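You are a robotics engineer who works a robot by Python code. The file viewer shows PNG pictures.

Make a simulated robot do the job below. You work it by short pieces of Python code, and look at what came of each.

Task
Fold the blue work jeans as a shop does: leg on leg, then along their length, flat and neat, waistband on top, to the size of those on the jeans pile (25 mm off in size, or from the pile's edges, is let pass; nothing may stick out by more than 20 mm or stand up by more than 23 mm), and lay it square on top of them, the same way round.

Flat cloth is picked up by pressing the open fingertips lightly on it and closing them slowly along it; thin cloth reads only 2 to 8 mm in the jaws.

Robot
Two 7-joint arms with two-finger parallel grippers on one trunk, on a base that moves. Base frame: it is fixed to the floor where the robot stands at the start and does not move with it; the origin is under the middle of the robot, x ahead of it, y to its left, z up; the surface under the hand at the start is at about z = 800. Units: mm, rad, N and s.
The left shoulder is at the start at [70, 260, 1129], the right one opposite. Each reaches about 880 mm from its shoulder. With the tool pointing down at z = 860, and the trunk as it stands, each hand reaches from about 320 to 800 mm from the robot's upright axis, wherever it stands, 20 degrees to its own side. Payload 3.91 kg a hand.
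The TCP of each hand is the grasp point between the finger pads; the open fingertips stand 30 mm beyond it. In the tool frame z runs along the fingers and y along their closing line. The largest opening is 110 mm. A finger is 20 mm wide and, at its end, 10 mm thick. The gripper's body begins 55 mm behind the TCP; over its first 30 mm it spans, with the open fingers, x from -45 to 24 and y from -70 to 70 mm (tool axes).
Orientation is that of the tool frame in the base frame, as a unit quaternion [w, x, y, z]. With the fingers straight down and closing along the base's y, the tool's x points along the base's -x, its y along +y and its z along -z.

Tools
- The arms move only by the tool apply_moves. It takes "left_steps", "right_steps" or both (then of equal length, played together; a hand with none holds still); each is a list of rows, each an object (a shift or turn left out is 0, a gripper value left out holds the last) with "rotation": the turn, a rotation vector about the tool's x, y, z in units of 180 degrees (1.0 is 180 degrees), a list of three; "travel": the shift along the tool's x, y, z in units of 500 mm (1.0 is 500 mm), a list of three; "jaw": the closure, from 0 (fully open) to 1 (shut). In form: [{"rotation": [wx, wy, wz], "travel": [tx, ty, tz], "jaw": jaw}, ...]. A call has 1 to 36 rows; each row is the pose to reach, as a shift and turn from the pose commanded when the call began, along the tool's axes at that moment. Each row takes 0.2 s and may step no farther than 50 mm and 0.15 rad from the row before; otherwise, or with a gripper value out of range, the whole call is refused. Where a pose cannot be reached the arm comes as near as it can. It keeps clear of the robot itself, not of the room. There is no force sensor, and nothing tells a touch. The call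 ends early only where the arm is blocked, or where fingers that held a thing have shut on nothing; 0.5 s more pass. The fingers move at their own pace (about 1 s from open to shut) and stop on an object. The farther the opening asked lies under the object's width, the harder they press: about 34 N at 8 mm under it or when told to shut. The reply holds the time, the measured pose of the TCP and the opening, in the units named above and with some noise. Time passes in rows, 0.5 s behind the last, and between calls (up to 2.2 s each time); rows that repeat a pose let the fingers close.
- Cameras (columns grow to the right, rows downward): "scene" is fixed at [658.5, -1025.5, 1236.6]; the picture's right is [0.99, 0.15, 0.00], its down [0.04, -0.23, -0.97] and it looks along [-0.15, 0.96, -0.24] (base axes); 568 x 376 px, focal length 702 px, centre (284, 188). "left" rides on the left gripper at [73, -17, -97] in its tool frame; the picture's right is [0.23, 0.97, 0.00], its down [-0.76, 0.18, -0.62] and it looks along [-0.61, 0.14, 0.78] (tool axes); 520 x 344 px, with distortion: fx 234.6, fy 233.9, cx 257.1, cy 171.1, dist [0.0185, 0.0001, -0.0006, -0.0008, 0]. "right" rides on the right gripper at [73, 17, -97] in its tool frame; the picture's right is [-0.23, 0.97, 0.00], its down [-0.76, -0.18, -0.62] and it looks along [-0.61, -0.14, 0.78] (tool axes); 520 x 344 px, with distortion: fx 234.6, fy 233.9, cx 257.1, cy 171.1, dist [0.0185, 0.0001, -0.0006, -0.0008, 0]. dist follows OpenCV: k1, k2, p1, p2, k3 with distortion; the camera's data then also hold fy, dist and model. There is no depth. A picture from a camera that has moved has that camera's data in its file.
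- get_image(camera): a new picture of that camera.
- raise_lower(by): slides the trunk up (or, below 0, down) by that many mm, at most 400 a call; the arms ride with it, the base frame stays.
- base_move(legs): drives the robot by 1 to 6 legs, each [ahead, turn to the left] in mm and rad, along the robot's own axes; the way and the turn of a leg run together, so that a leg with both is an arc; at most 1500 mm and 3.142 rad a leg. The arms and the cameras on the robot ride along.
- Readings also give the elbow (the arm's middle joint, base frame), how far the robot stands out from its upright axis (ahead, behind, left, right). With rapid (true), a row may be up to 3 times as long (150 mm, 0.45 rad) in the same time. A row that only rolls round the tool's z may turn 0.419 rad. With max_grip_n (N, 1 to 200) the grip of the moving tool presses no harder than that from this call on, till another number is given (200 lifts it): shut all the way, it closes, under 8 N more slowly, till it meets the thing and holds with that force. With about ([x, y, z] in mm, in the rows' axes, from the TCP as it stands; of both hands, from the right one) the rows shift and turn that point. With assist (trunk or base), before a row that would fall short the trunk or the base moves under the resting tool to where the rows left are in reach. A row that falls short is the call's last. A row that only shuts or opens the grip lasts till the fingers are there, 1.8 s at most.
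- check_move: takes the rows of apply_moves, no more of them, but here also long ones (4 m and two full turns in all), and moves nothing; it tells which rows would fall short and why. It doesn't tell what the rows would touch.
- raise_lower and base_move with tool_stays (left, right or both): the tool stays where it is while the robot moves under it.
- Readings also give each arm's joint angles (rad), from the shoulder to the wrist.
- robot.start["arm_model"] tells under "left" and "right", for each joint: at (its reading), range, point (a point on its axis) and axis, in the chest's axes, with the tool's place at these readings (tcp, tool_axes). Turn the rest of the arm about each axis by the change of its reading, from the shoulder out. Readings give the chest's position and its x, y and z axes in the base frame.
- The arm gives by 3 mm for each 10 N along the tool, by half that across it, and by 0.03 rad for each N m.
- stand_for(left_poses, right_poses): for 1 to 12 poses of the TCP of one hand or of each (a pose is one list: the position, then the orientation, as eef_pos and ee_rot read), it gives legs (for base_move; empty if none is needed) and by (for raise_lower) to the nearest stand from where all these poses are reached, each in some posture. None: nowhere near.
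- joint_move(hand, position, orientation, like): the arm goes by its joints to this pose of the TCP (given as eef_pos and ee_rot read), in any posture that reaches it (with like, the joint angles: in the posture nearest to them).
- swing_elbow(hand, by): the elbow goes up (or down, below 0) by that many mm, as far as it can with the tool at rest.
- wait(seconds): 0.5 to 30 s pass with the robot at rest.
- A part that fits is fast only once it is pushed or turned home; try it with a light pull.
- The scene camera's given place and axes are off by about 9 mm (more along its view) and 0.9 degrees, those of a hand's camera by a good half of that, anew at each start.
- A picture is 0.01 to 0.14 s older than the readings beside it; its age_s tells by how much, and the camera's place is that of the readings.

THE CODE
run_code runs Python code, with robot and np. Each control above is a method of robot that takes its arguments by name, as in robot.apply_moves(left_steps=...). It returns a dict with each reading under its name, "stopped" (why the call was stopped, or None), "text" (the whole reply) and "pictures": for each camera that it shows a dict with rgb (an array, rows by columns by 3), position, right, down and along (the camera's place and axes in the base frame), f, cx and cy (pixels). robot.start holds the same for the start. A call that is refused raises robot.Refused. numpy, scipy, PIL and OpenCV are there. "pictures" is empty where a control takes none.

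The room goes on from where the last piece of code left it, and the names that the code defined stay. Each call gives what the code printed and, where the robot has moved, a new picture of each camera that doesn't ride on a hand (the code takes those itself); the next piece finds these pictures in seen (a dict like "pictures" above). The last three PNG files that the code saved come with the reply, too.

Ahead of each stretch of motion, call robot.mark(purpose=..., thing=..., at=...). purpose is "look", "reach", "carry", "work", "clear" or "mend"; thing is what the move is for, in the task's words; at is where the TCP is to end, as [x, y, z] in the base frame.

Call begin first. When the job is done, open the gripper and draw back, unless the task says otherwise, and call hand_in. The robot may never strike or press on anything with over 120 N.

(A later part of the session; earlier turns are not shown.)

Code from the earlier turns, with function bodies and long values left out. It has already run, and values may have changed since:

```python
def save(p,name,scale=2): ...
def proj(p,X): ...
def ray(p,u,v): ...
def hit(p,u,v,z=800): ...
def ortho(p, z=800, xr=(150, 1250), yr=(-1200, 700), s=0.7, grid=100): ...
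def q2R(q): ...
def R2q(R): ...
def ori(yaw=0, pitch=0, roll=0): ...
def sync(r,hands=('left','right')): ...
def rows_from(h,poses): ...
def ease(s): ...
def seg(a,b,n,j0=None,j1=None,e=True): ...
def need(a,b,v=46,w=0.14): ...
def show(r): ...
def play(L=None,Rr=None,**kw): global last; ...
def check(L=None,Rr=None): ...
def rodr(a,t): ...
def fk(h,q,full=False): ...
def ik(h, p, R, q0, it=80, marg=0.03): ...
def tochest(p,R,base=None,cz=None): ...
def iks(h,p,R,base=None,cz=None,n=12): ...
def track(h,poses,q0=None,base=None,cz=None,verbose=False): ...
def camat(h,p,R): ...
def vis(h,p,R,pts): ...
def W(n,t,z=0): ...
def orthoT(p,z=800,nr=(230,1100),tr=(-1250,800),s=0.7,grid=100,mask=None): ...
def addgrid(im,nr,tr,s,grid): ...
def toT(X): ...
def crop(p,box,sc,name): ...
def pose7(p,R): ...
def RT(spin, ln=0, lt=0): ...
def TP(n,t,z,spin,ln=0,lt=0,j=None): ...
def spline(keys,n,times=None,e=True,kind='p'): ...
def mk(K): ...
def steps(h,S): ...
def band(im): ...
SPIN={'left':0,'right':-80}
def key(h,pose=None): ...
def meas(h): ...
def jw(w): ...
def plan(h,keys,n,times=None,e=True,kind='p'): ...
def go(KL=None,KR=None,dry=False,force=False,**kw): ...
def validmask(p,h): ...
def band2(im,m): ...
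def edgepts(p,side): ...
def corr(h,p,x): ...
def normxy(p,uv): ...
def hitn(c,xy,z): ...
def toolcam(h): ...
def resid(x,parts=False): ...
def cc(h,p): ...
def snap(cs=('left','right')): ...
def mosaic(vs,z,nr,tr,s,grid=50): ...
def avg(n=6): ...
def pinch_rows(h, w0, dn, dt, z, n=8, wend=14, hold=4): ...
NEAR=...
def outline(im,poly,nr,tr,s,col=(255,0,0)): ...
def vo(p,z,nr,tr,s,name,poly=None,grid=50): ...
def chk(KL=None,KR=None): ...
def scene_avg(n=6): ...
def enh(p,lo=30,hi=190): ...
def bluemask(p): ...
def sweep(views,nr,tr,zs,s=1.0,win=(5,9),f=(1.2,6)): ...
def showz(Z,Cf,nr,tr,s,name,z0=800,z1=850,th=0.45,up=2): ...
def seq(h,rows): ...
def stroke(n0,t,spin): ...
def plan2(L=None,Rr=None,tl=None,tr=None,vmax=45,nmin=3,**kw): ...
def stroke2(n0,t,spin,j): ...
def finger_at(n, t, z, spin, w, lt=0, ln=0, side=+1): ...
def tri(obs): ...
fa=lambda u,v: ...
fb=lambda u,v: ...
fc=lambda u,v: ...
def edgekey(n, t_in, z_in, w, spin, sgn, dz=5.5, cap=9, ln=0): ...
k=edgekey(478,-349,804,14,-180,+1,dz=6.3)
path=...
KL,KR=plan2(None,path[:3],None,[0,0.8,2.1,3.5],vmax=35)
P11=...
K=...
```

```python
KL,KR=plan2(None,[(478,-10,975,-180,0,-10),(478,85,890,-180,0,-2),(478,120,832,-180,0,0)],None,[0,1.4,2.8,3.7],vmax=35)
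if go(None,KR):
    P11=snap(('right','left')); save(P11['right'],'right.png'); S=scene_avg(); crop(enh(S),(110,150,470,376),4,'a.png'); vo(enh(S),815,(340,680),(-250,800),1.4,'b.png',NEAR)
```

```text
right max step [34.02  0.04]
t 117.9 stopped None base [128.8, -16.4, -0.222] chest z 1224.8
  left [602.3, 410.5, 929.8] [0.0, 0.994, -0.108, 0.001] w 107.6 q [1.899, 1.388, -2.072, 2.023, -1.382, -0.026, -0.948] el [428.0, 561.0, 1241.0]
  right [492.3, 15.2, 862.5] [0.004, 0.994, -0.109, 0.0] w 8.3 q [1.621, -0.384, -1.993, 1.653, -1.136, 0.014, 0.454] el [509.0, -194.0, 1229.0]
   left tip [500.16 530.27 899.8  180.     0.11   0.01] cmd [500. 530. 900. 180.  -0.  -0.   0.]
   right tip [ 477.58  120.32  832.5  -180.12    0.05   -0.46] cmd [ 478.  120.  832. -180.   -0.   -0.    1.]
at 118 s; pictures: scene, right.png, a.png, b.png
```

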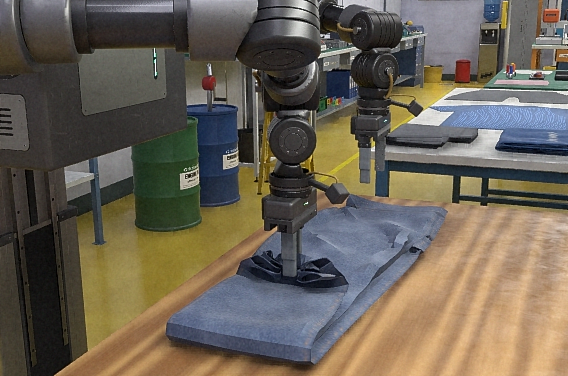

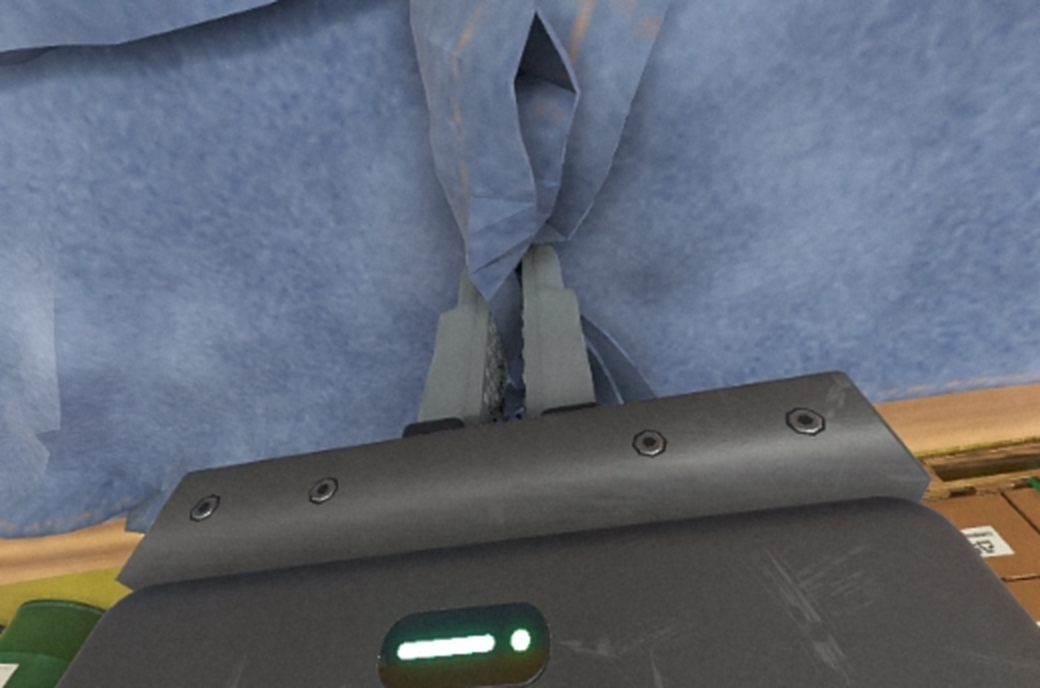

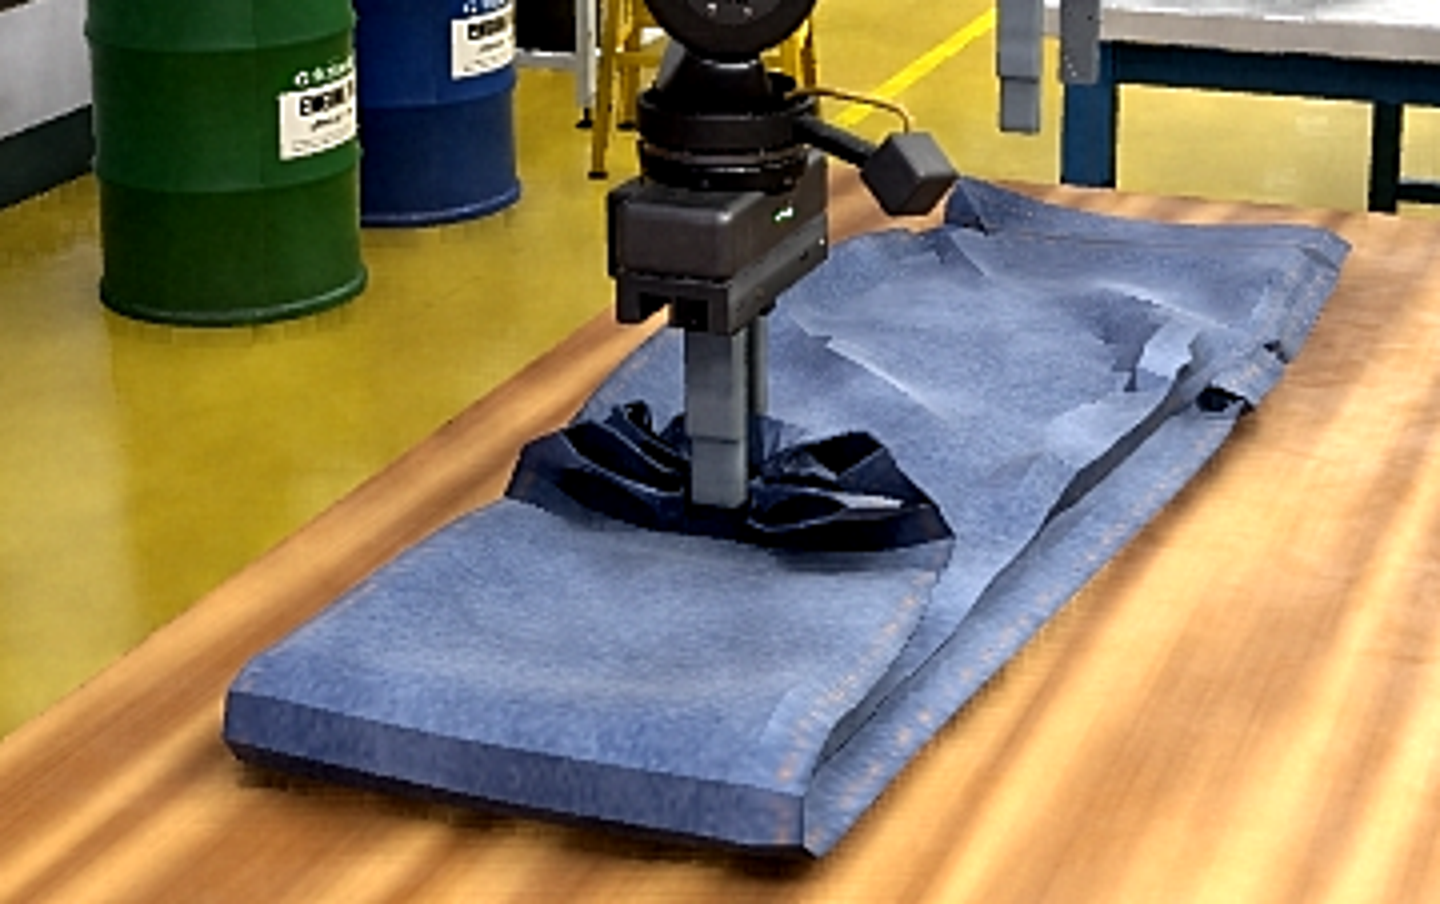

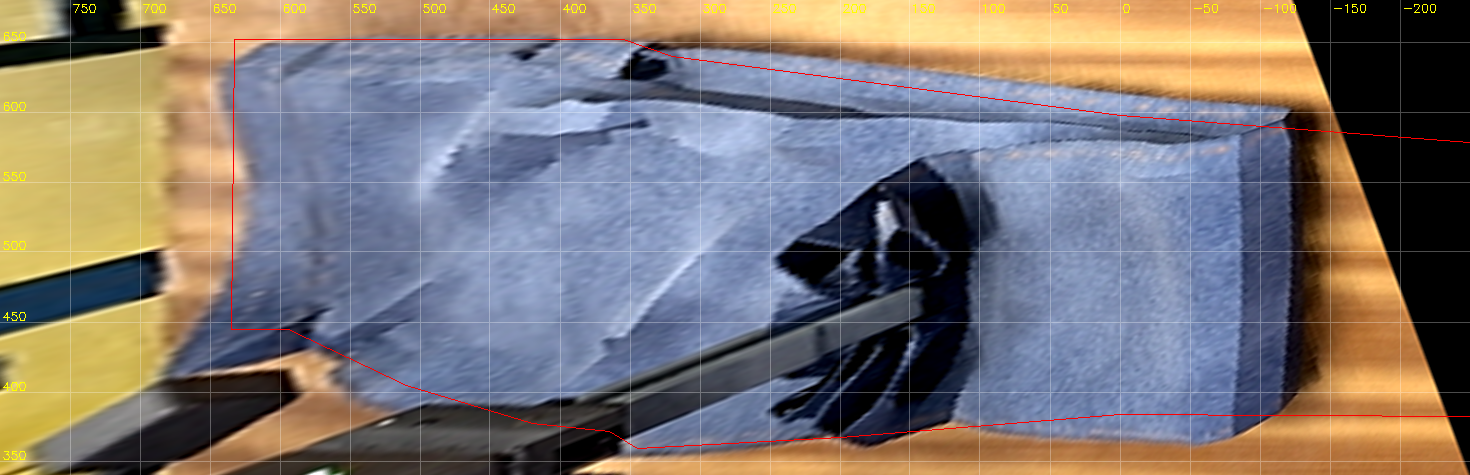

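```python
KR=[finger_at(478,111,832,-180,w,lt,0,-1) for w,lt in ((22,3),(36,6),(50,9),(60,12))]
KR+=spline([KR[-1],finger_at(478,133,835,-180,60,17,0,-1),finger_at(478,150,824,-180,60,20,0,-1),finger_at(478,156,815,-180,60,21,0,-1)],7)
if go(None,KR):
    P11=snap(('right','left')); save(P11['right'],'right.png'); S=scene_avg(); crop(enh(S),(110,150,470,376),4,'a.png')
```

```text
right max step [10.85  0.05]
t 120.7 stopped None base [128.8, -16.4, -0.222] chest z 1228.7
  left [602.2, 410.3, 929.8] [0.0, 0.994, -0.108, 0.001] w 107.6 q [1.857, 1.389, -2.039, 2.018, -1.381, -0.035, -0.951] el [429.0, 561.0, 1242.0]
  right [504.9, 70.9, 855.8] [-0.179, 0.978, -0.107, 0.02] w 59.9 q [1.473, -0.257, -1.93, 1.684, -0.901, -0.251, 0.297] el [514.0, -240.0, 1183.0]
   left tip [500.11 530.05 899.8  180.     0.11   0.01] cmd [500. 530. 900. 180.  -0.  -0.   0.]
   right tip [ 477.94  188.29  827.75 -180.09    0.08   20.75] cmd [ 478.    188.68  827.54 -180.     -0.     21.      0.45]
at 122 s; pictures: scene, right.png, a.png
```

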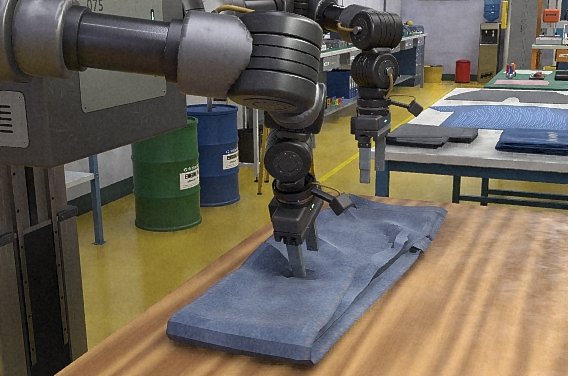

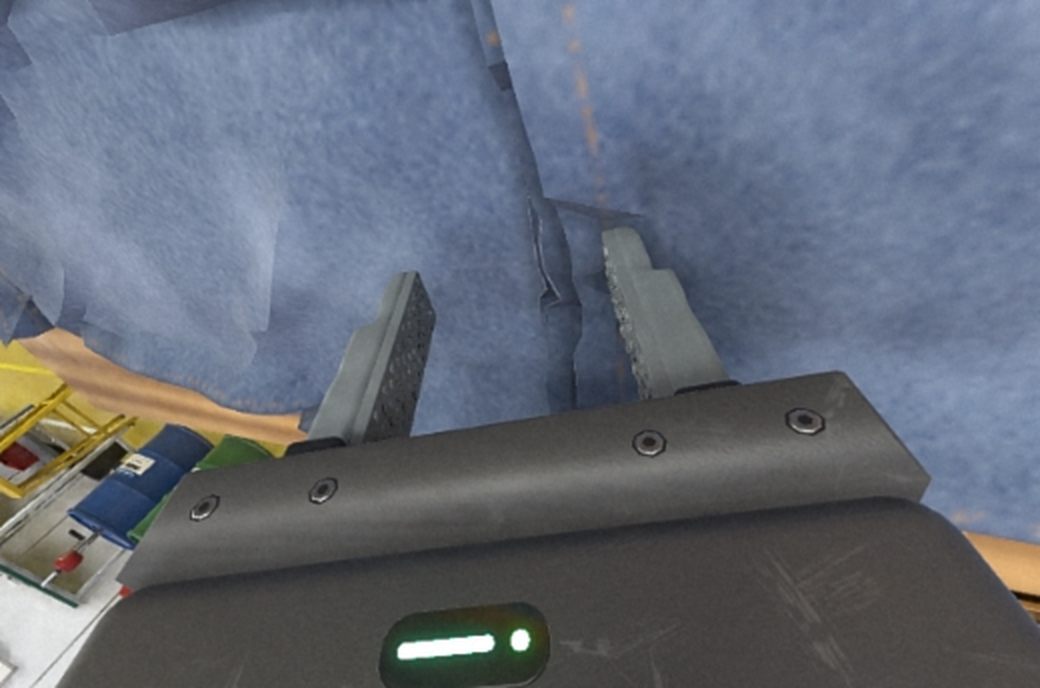

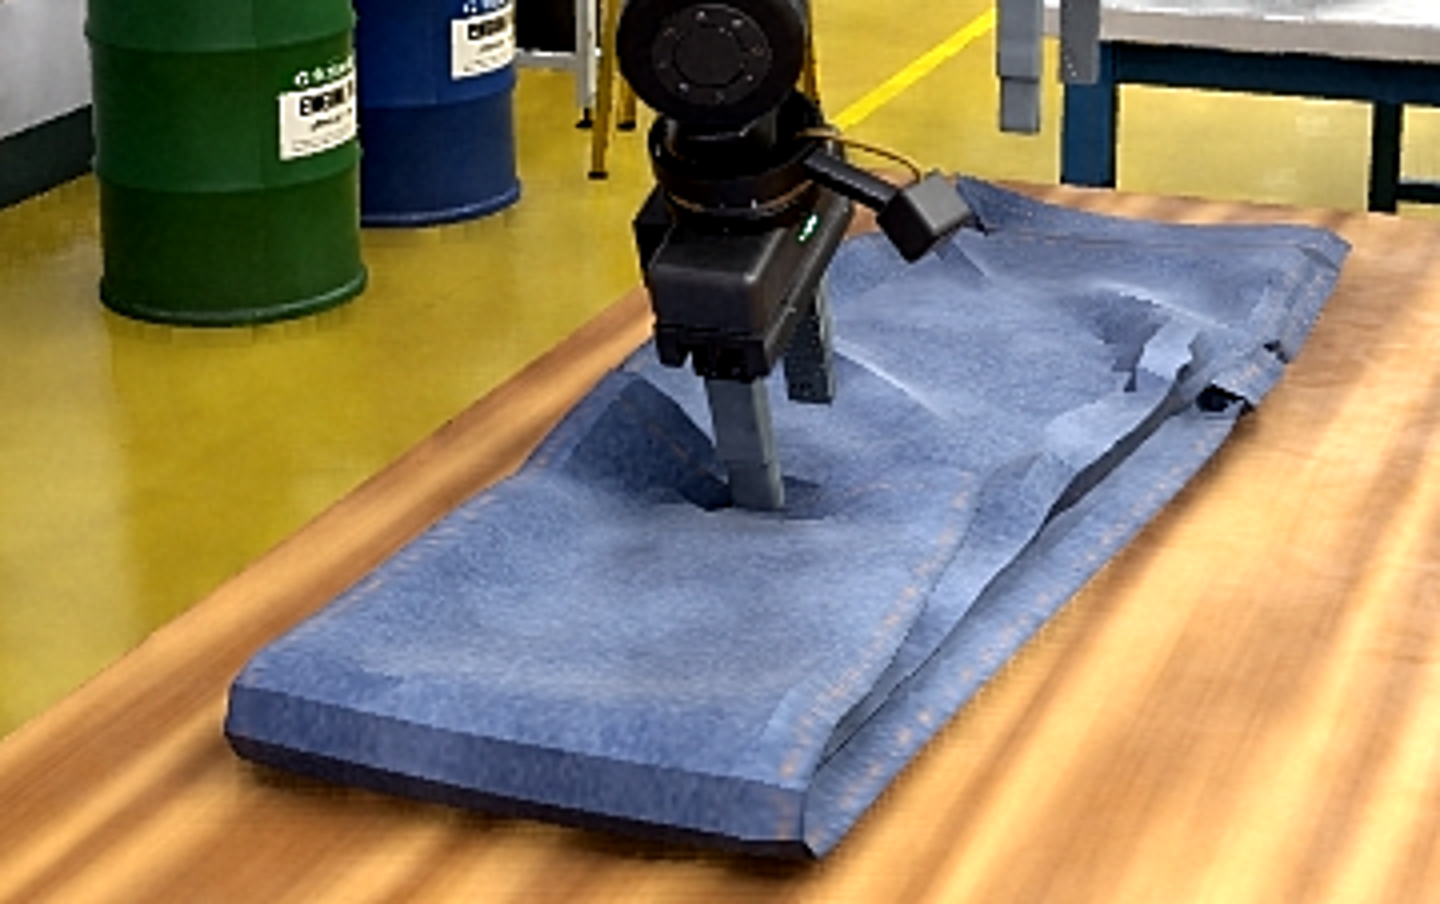

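```python
KL,KR=plan2(None,[finger_at(478,152,850,-180,60,21,0,-1),(450,150,900,-180,-8,18,jw(40))],None,[0,1,2.4],vmax=25)
if go(None,KR):
    P11=snap(('right','left')); save(P11['right'],'right.png'); S=scene_avg(); crop(enh(S),(110,150,470,376),4,'a.png'); vo(enh(P11['right']),825,(320,560),(-50,330),3,'b.png',NEAR,25)
```

```text
right max step [23.43  0.07]
t 124.8 stopped None base [128.8, -16.4, -0.222] chest z 1229.3
  left [602.1, 410.4, 929.7] [0.0, 0.994, -0.108, 0.001] w 107.6 q [1.855, 1.389, -2.04, 2.016, -1.377, -0.037, -0.951] el [429.0, 561.0, 1243.0]
  right [473.1, 40.2, 929.0] [-0.161, 0.98, -0.106, -0.052] w 41.0 q [1.606, -0.171, -1.794, 1.869, -1.004, -0.044, 0.44] el [519.0, -273.0, 1235.0]
   left tip [499.99 530.12 899.7  180.     0.11   0.01] cmd [500. 530. 900. 180.  -0.  -0.   0.]
   right tip [ 449.34  149.98  900.72 -179.95   -7.96   17.78] cmd [ 450.    150.    900.   -180.     -8.     18.      0.64]
at 125 s; pictures: scene, right.png, a.png, b.png
```

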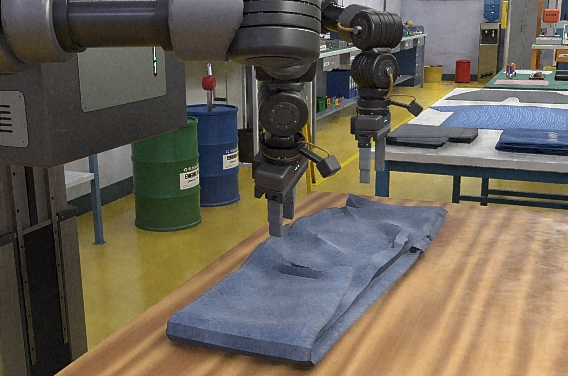

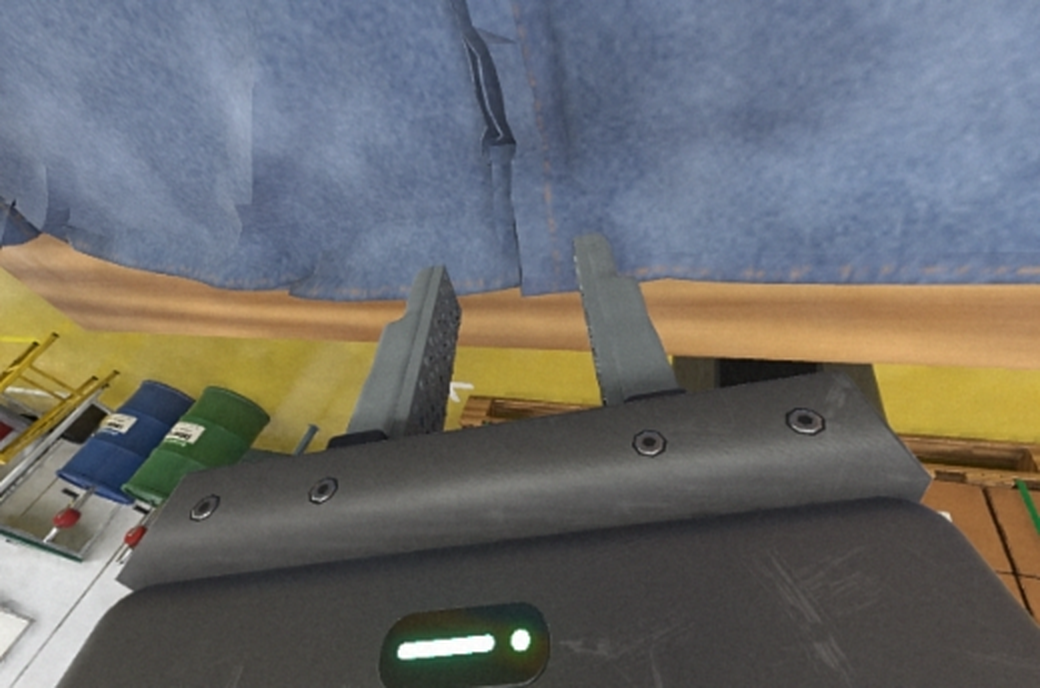

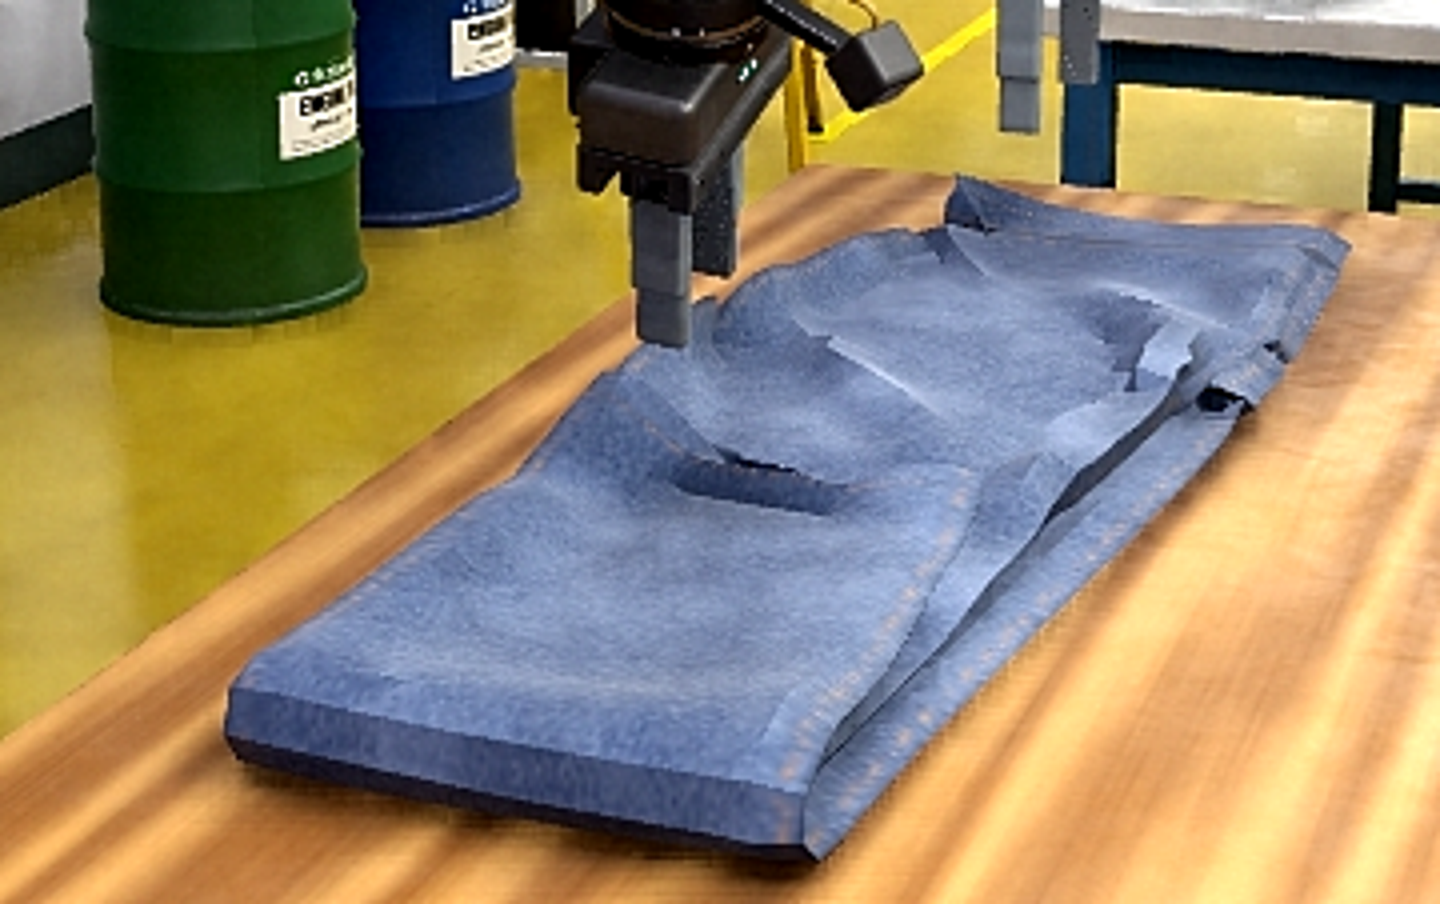

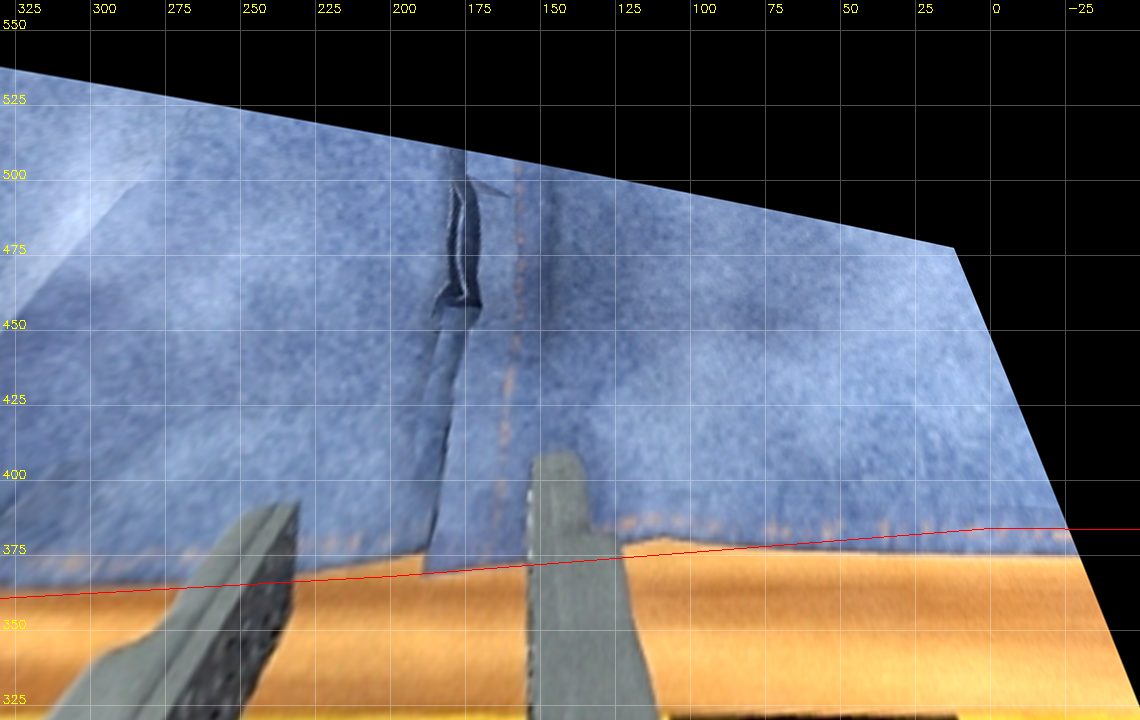

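```python
robot.mark(purpose='work',thing='blue work jeans: press the hem fold flat',at=TP(486,-95,812,-270)[0].tolist())
ks=[finger_at(402,150,865,-180,30,14,-14,-1),finger_at(399,156,830,-180,30,12,-16,-1),finger_at(398,158,815.5,-180,30,12,-16,-1)]
KR=plan('right',ks,9,times=[0,2,3.2,4.2]); KR+=[KR[-1]]
KR+=spline([KR[-1],KR[-1]+[4,-8,55,-8,0,0,0],(460,10,905,-232,-5,4,jw(90)),(484,-92,870,-268,0,0,0),(486,-96,811,-270,0,0,0)],22,times=[0,1,2.7,4.4,5.7]); KR+=[KR[-1]]*2
print(len(KR))
KL=plan('left',[(540,600,895,180,0,-2,jw(64))],len(KR))
if go(KL,KR):
    P11=snap(('right','left')); save(P11['right'],'right.png'); S=scene_avg(); crop(enh(S),(110,150,470,376),4,'a.png'); vo(enh(P11['left']),808,(400,680),(450,720),3,'b.png',NEAR,25)
```

```text
34
left max step [3.12 0.  ]
right max step [40.73  0.18]
Traceback (most recent call last):
  File "code68", line 8, in <module>
    if go(KL,KR):
       ~~^^^^^^^
  File "code16", line 25, in go
    play(SL,SR,**kw)
    ~~~~^^^^^^^^^^^^
  File "code3", line 41, in play
    r=robot.apply_moves(**a,**kw); last=r
Refused: row 18 steps farther than a row can; nothing moved
at 125 s; pictures: scene
```

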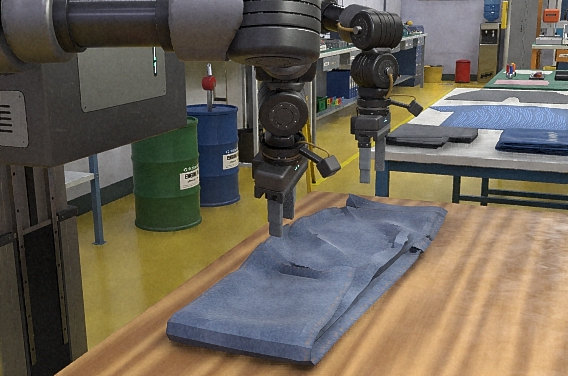

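```python
SPIN.update(left=180,right=-180)
KR=plan('right',ks,9,times=[0,2,3.2,4.2]); KR+=[KR[-1]]
KL=plan('left',[(540,600,895,180,0,-2,jw(64))],len(KR))
if go(KL,KR):
    _,KR=plan2(None,[KR[-1]+[4,-8,55,-12,0,0,0],(460,10,905,-228,-5,4,jw(90)),(484,-92,870,-264,0,0,0),(486,-96,811,-270,0,0,0)],None,[0,1,2.9,4.7,5.9]); KR+=[KR[-1]]
    go(None,KR)
    P11=snap(('right','left')); save(P11['right'],'right.png'); S=scene_avg(); crop(enh(S),(110,150,470,376),4,'a.png'); vo(enh(P11['left']),808,(400,680),(450,720),3,'b.png',NEAR,25)
```

```text
left max step [10.52  0.  ]
right max step [19.62  0.03]
t 127.2 stopped None base [128.8, -16.4, -0.222] chest z 1229.3
  left [656.1, 471.3, 924.7] [0.018, 0.994, -0.108, 0.001] w 63.7 q [1.815, 1.358, -2.028, 1.641, -1.335, 0.068, -1.288] el [440.0, 555.0, 1242.0]
  right [434.0, 80.4, 848.6] [-0.119, 0.979, -0.107, -0.126] w 29.2 q [1.428, -0.33, -1.911, 1.632, -0.988, 0.03, 0.367] el [508.0, -213.0, 1170.0]
   left tip [539.77 600.13 894.72 180.     0.34  -2.04] cmd [540.   600.   895.   180.     0.    -2.     0.42]
   right tip [ 398.45  177.91  820.4  -180.07  -15.9    12.07] cmd [ 398.58  177.57  819.6  -180.    -16.     12.      0.73]
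right max step [35.8   0.14]
t 132.2 stopped None base [128.8, -16.4, -0.222] chest z 1227.0
  left [655.9, 471.4, 924.8] [0.018, 0.994, -0.108, 0.001] w 63.7 q [1.861, 1.353, -2.08, 1.646, -1.326, 0.077, -1.283] el [440.0, 555.0, 1243.0]
  right [453.5, -197.7, 844.2] [0.003, -0.629, 0.778, -0.002] w 109.3 q [1.543, 0.187, -2.044, 2.162, -1.178, -0.291, 1.913] el [497.0, -409.0, 1202.0]
   left tip [539.55 600.18 894.82 180.     0.34  -2.04] cmd [540.   600.   895.   180.     0.    -2.     0.42]
   right tip [ 485.58  -95.64  814.2  -269.69    0.39    0.13] cmd [ 486.  -96.  811. -270.   -0.    0.    0.]
at 132 s; pictures: scene, right.png, a.png, b.png
```

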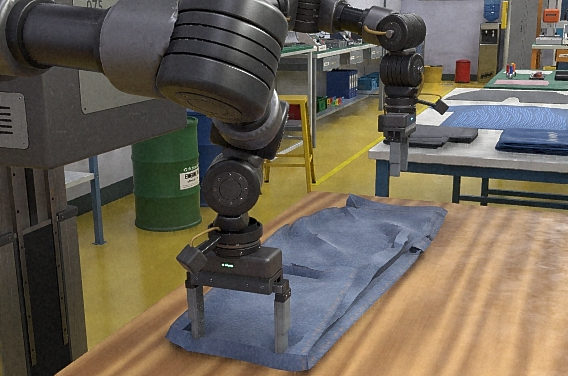

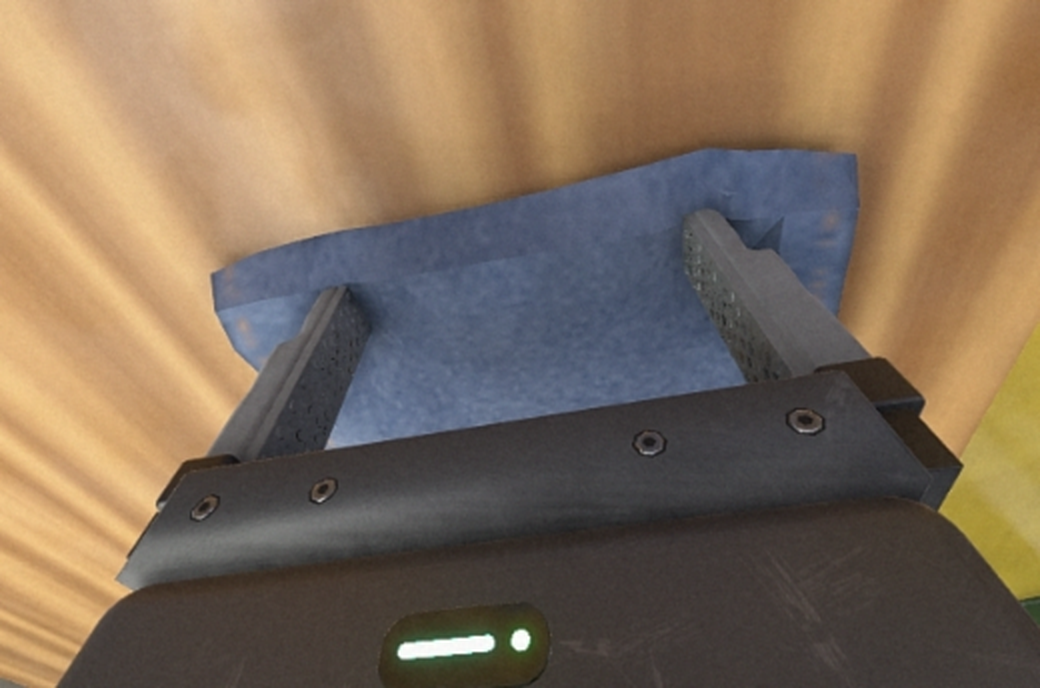

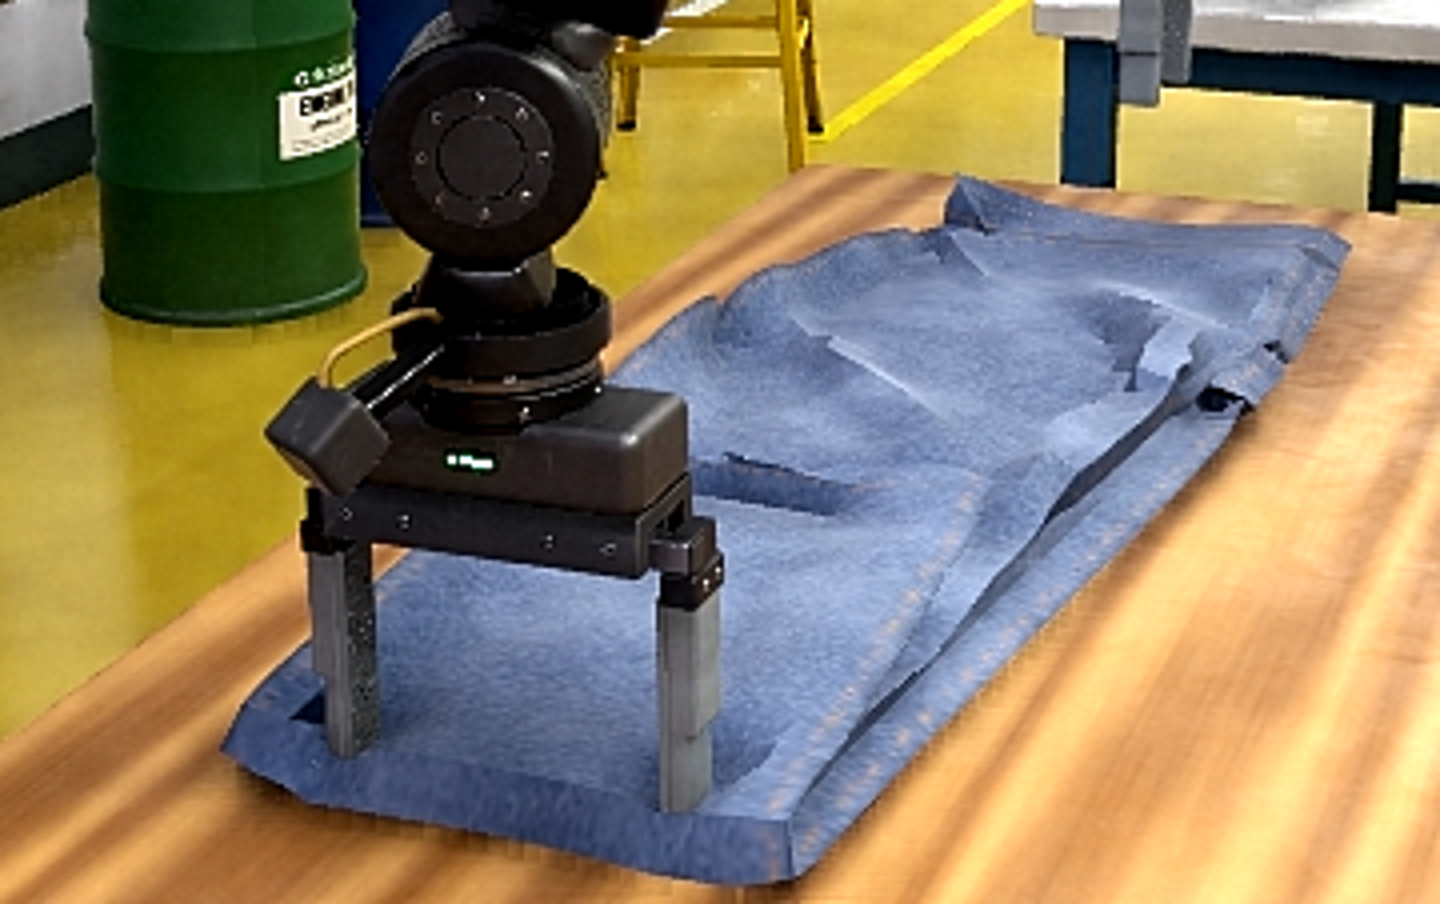

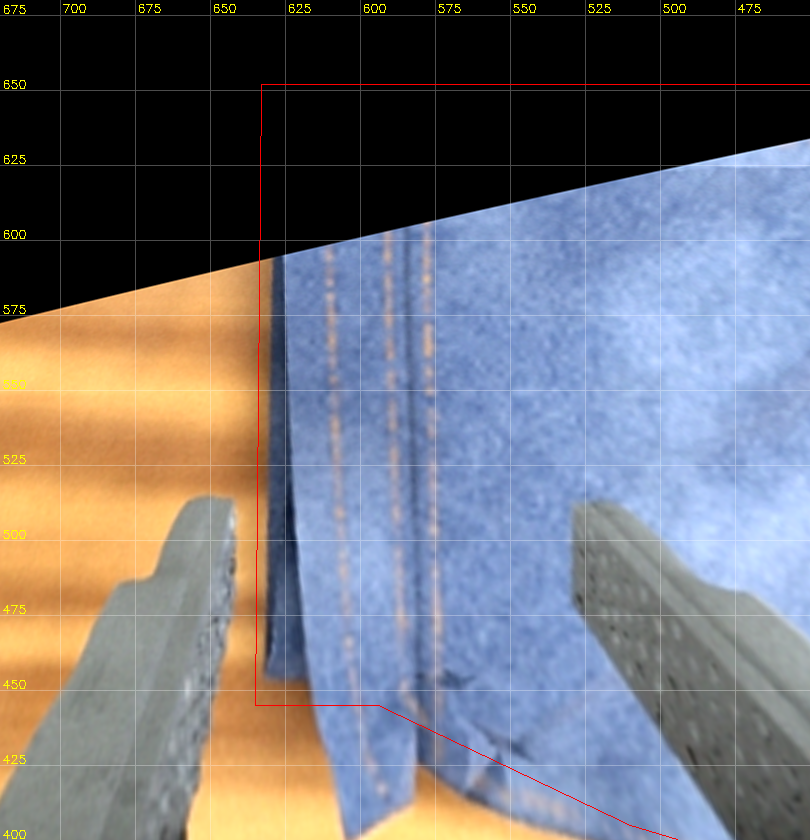

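```python
robot.mark(purpose='reach',thing='waistband of the blue work jeans',at=TP(532,606,802,180)[0].tolist())
kl=edgekey(532,574,803.5,64,180,-1,dz=6.3)
KL,KR=plan2([kl],[(487,-102,860),(520,-290,1010,-265,0,0)],None,[0,1,3.2],vmax=36)
if go(KL,KR):
    P12=snap(('right','left')); save(P12['left'],'left.png'); S=scene_avg(); crop(enh(S),(110,150,470,376),4,'a.png'); vo(enh(P12['right']),815,(330,680),(-200,250),2.6,'b.png',NEAR,25)
```

```text
left max step [8.78 0.01]
right max step [34.09  0.01]
t 136.0 stopped None base [128.8, -16.4, -0.222] chest z 1227.3
  left [650.9, 479.4, 832.9] [0.045, 0.993, -0.109, -0.005] w 63.7 q [1.604, 1.306, -2.133, 1.508, -1.023, 0.129, -1.354] el [455.0, 546.0, 1215.0]
  right [444.9, -394.8, 1040.8] [0.001, -0.659, 0.752, 0.001] w 109.4 q [2.152, 0.817, -2.059, 2.372, -1.257, 0.236, 1.407] el [319.0, -587.0, 1368.0]
   left tip [532.76 605.27 803.02 179.87  -0.02  -5.19] cmd [532.   605.88 800.78 180.    -0.    -4.88   0.42]
   right tip [ 519.29 -289.97 1010.8  -265.14   -0.02    0.16] cmd [ 520. -290. 1010. -265.   -0.    0.    0.]
at 136 s; pictures: scene, left.png, a.png, b.png
```

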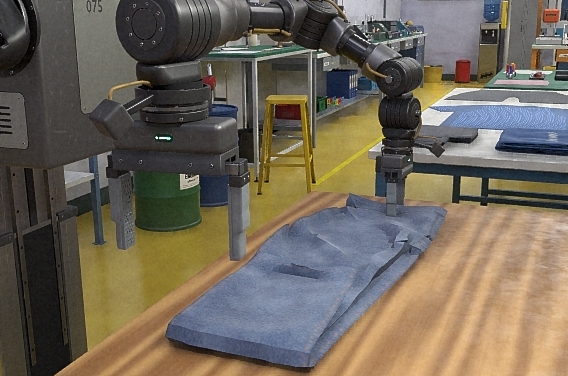

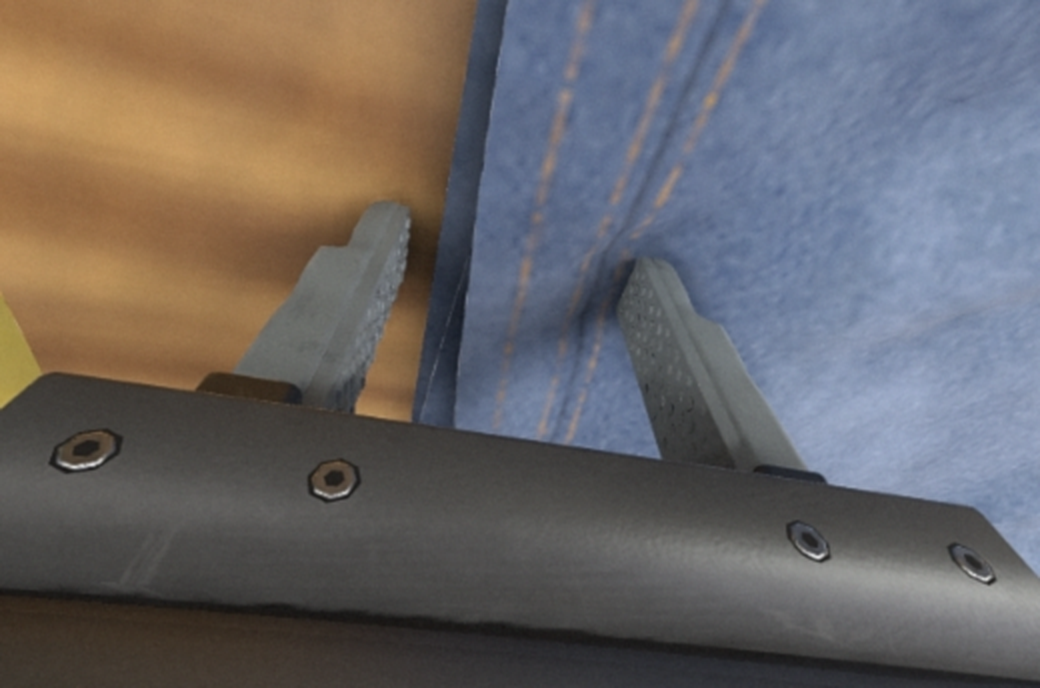

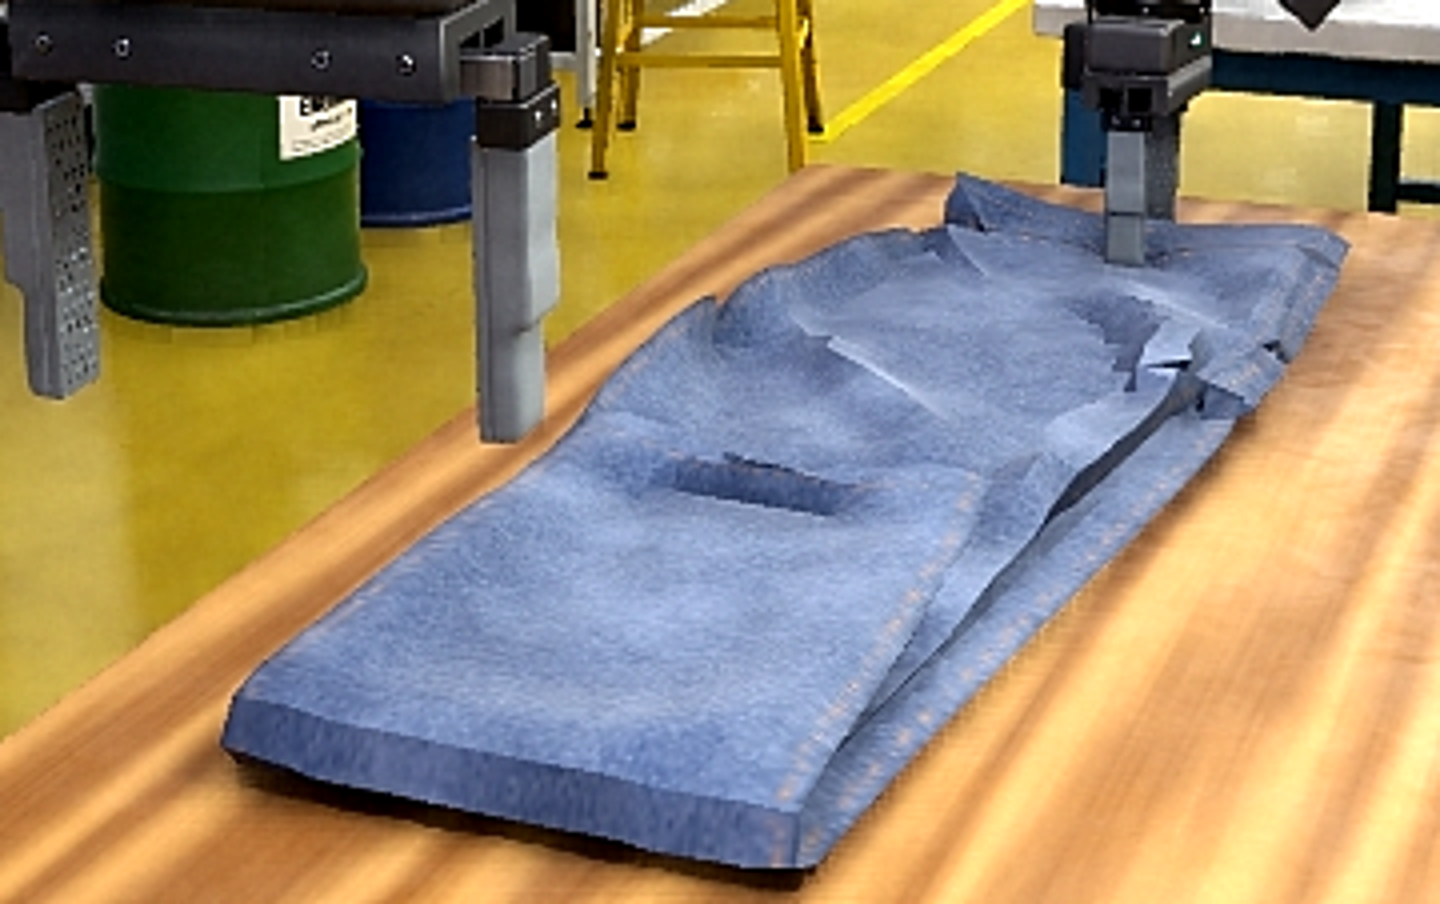

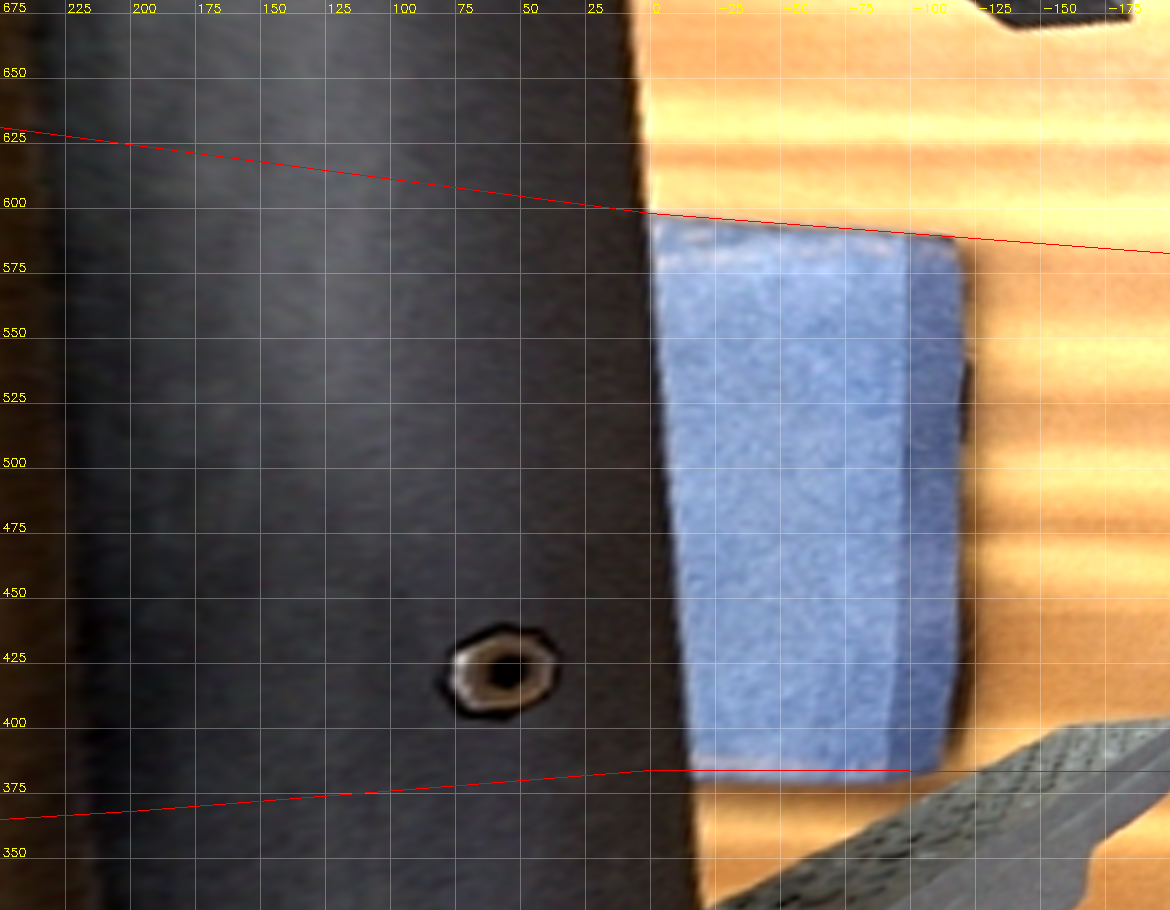

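```python
robot.mark(purpose='work',thing='blue work jeans: fold the waist over on top',at=TP(532,-65,842,180)[0].tolist())
KL=[edgekey(532,574,803.7,w,180,-1,dz=6.5) for w in (59,54,49,44,39,34,29,24,19)]
k=edgekey(532,574,804,14,180,-1,dz=6.5); k[6]=jw(19); KL.append(k.copy()); k[6]=1; KL+=[k.copy(),k.copy()]
go(KL,None,max_grip_n=28)
P12=snap(('left',)); save(P12['left'],'left.png')
path=[(532,570,850,180,0,-8),(532,490,980,180,0,2),(532,280,1078,180,0,15),(532,65,1015,180,0,10),(532,-35,905,180,0,3),(532,-65,845,180,0,0)]
K=plan('left',path,32,times=[0,0.7,2.2,4.2,6.2,7.7,8.6]); print(chk(K,None), steps('left',mk(K)))
```

```text
left max step [2.56 0.01]
t 139.6 stopped None base [128.8, -16.4, -0.222] chest z 1227.3
  left [645.2, 455.6, 837.6] [0.083, 0.991, -0.108, -0.006] w 8.5 q [1.593, 1.316, -2.103, 1.55, -1.016, 0.176, -1.325] el [452.0, 548.0, 1214.0]
  right [444.2, -395.5, 1040.8] [0.002, -0.659, 0.752, 0.0] w 109.4 q [2.152, 0.817, -2.059, 2.372, -1.257, 0.234, 1.407] el [318.0, -587.0, 1368.0]
   left tip [532.49 578.55 808.02 179.96   0.34  -9.54] cmd [532.   580.91 802.9  180.    -0.    -9.     1.  ]
   right tip [ 518.84 -290.79 1010.8  -265.14    0.14    0.18] cmd [ 520. -290. 1010. -265.   -0.    0.    0.]
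every row is in reach (np.float64(44.284143296577824), 0.04941368881810542)
at 140 s; pictures: scene, left.png
```

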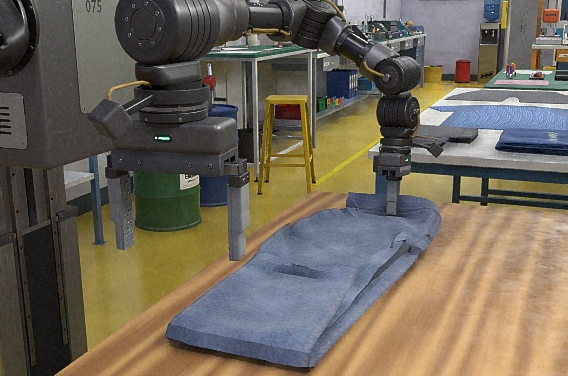

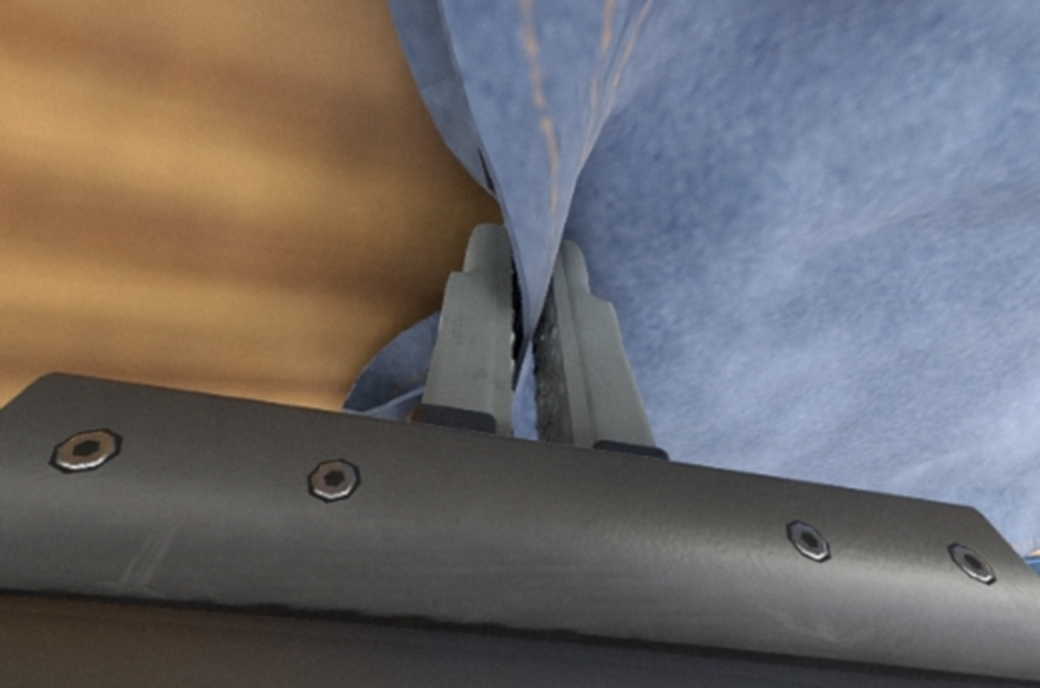

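```python
KL,_=plan2(path[:3],None,[0,0.8,2.3,4.3],vmax=38)
if go(KL,None):
    P12=snap(('right','left')); save(P12['left'],'left.png'); S=scene_avg(); crop(enh(S,15,190),(110,60,490,376),3,'a.png')
```

```text
left max step [37.27  0.05]
t 143.5 stopped None base [128.8, -16.4, -0.222] chest z 1227.8
  left [578.0, 151.3, 1107.2] [-0.127, 0.986, -0.105, 0.014] w 7.6 q [2.354, 0.457, -2.124, 2.307, -1.267, 0.45, 0.098] el [540.0, 306.0, 1464.0]
  right [445.4, -394.6, 1040.8] [0.001, -0.659, 0.752, 0.001] w 109.4 q [2.15, 0.817, -2.061, 2.372, -1.257, 0.234, 1.407] el [319.0, -587.0, 1369.0]
   left tip [ 532.02  279.49 1078.18  180.24   -0.01   14.68] cmd [ 532.  280. 1078.  180.    0.   15.    1.]
   right tip [ 519.73 -289.67 1010.8  -265.14   -0.02    0.16] cmd [ 520. -290. 1010. -265.   -0.    0.    0.]
at 145 s; pictures: scene, left.png, a.png
```

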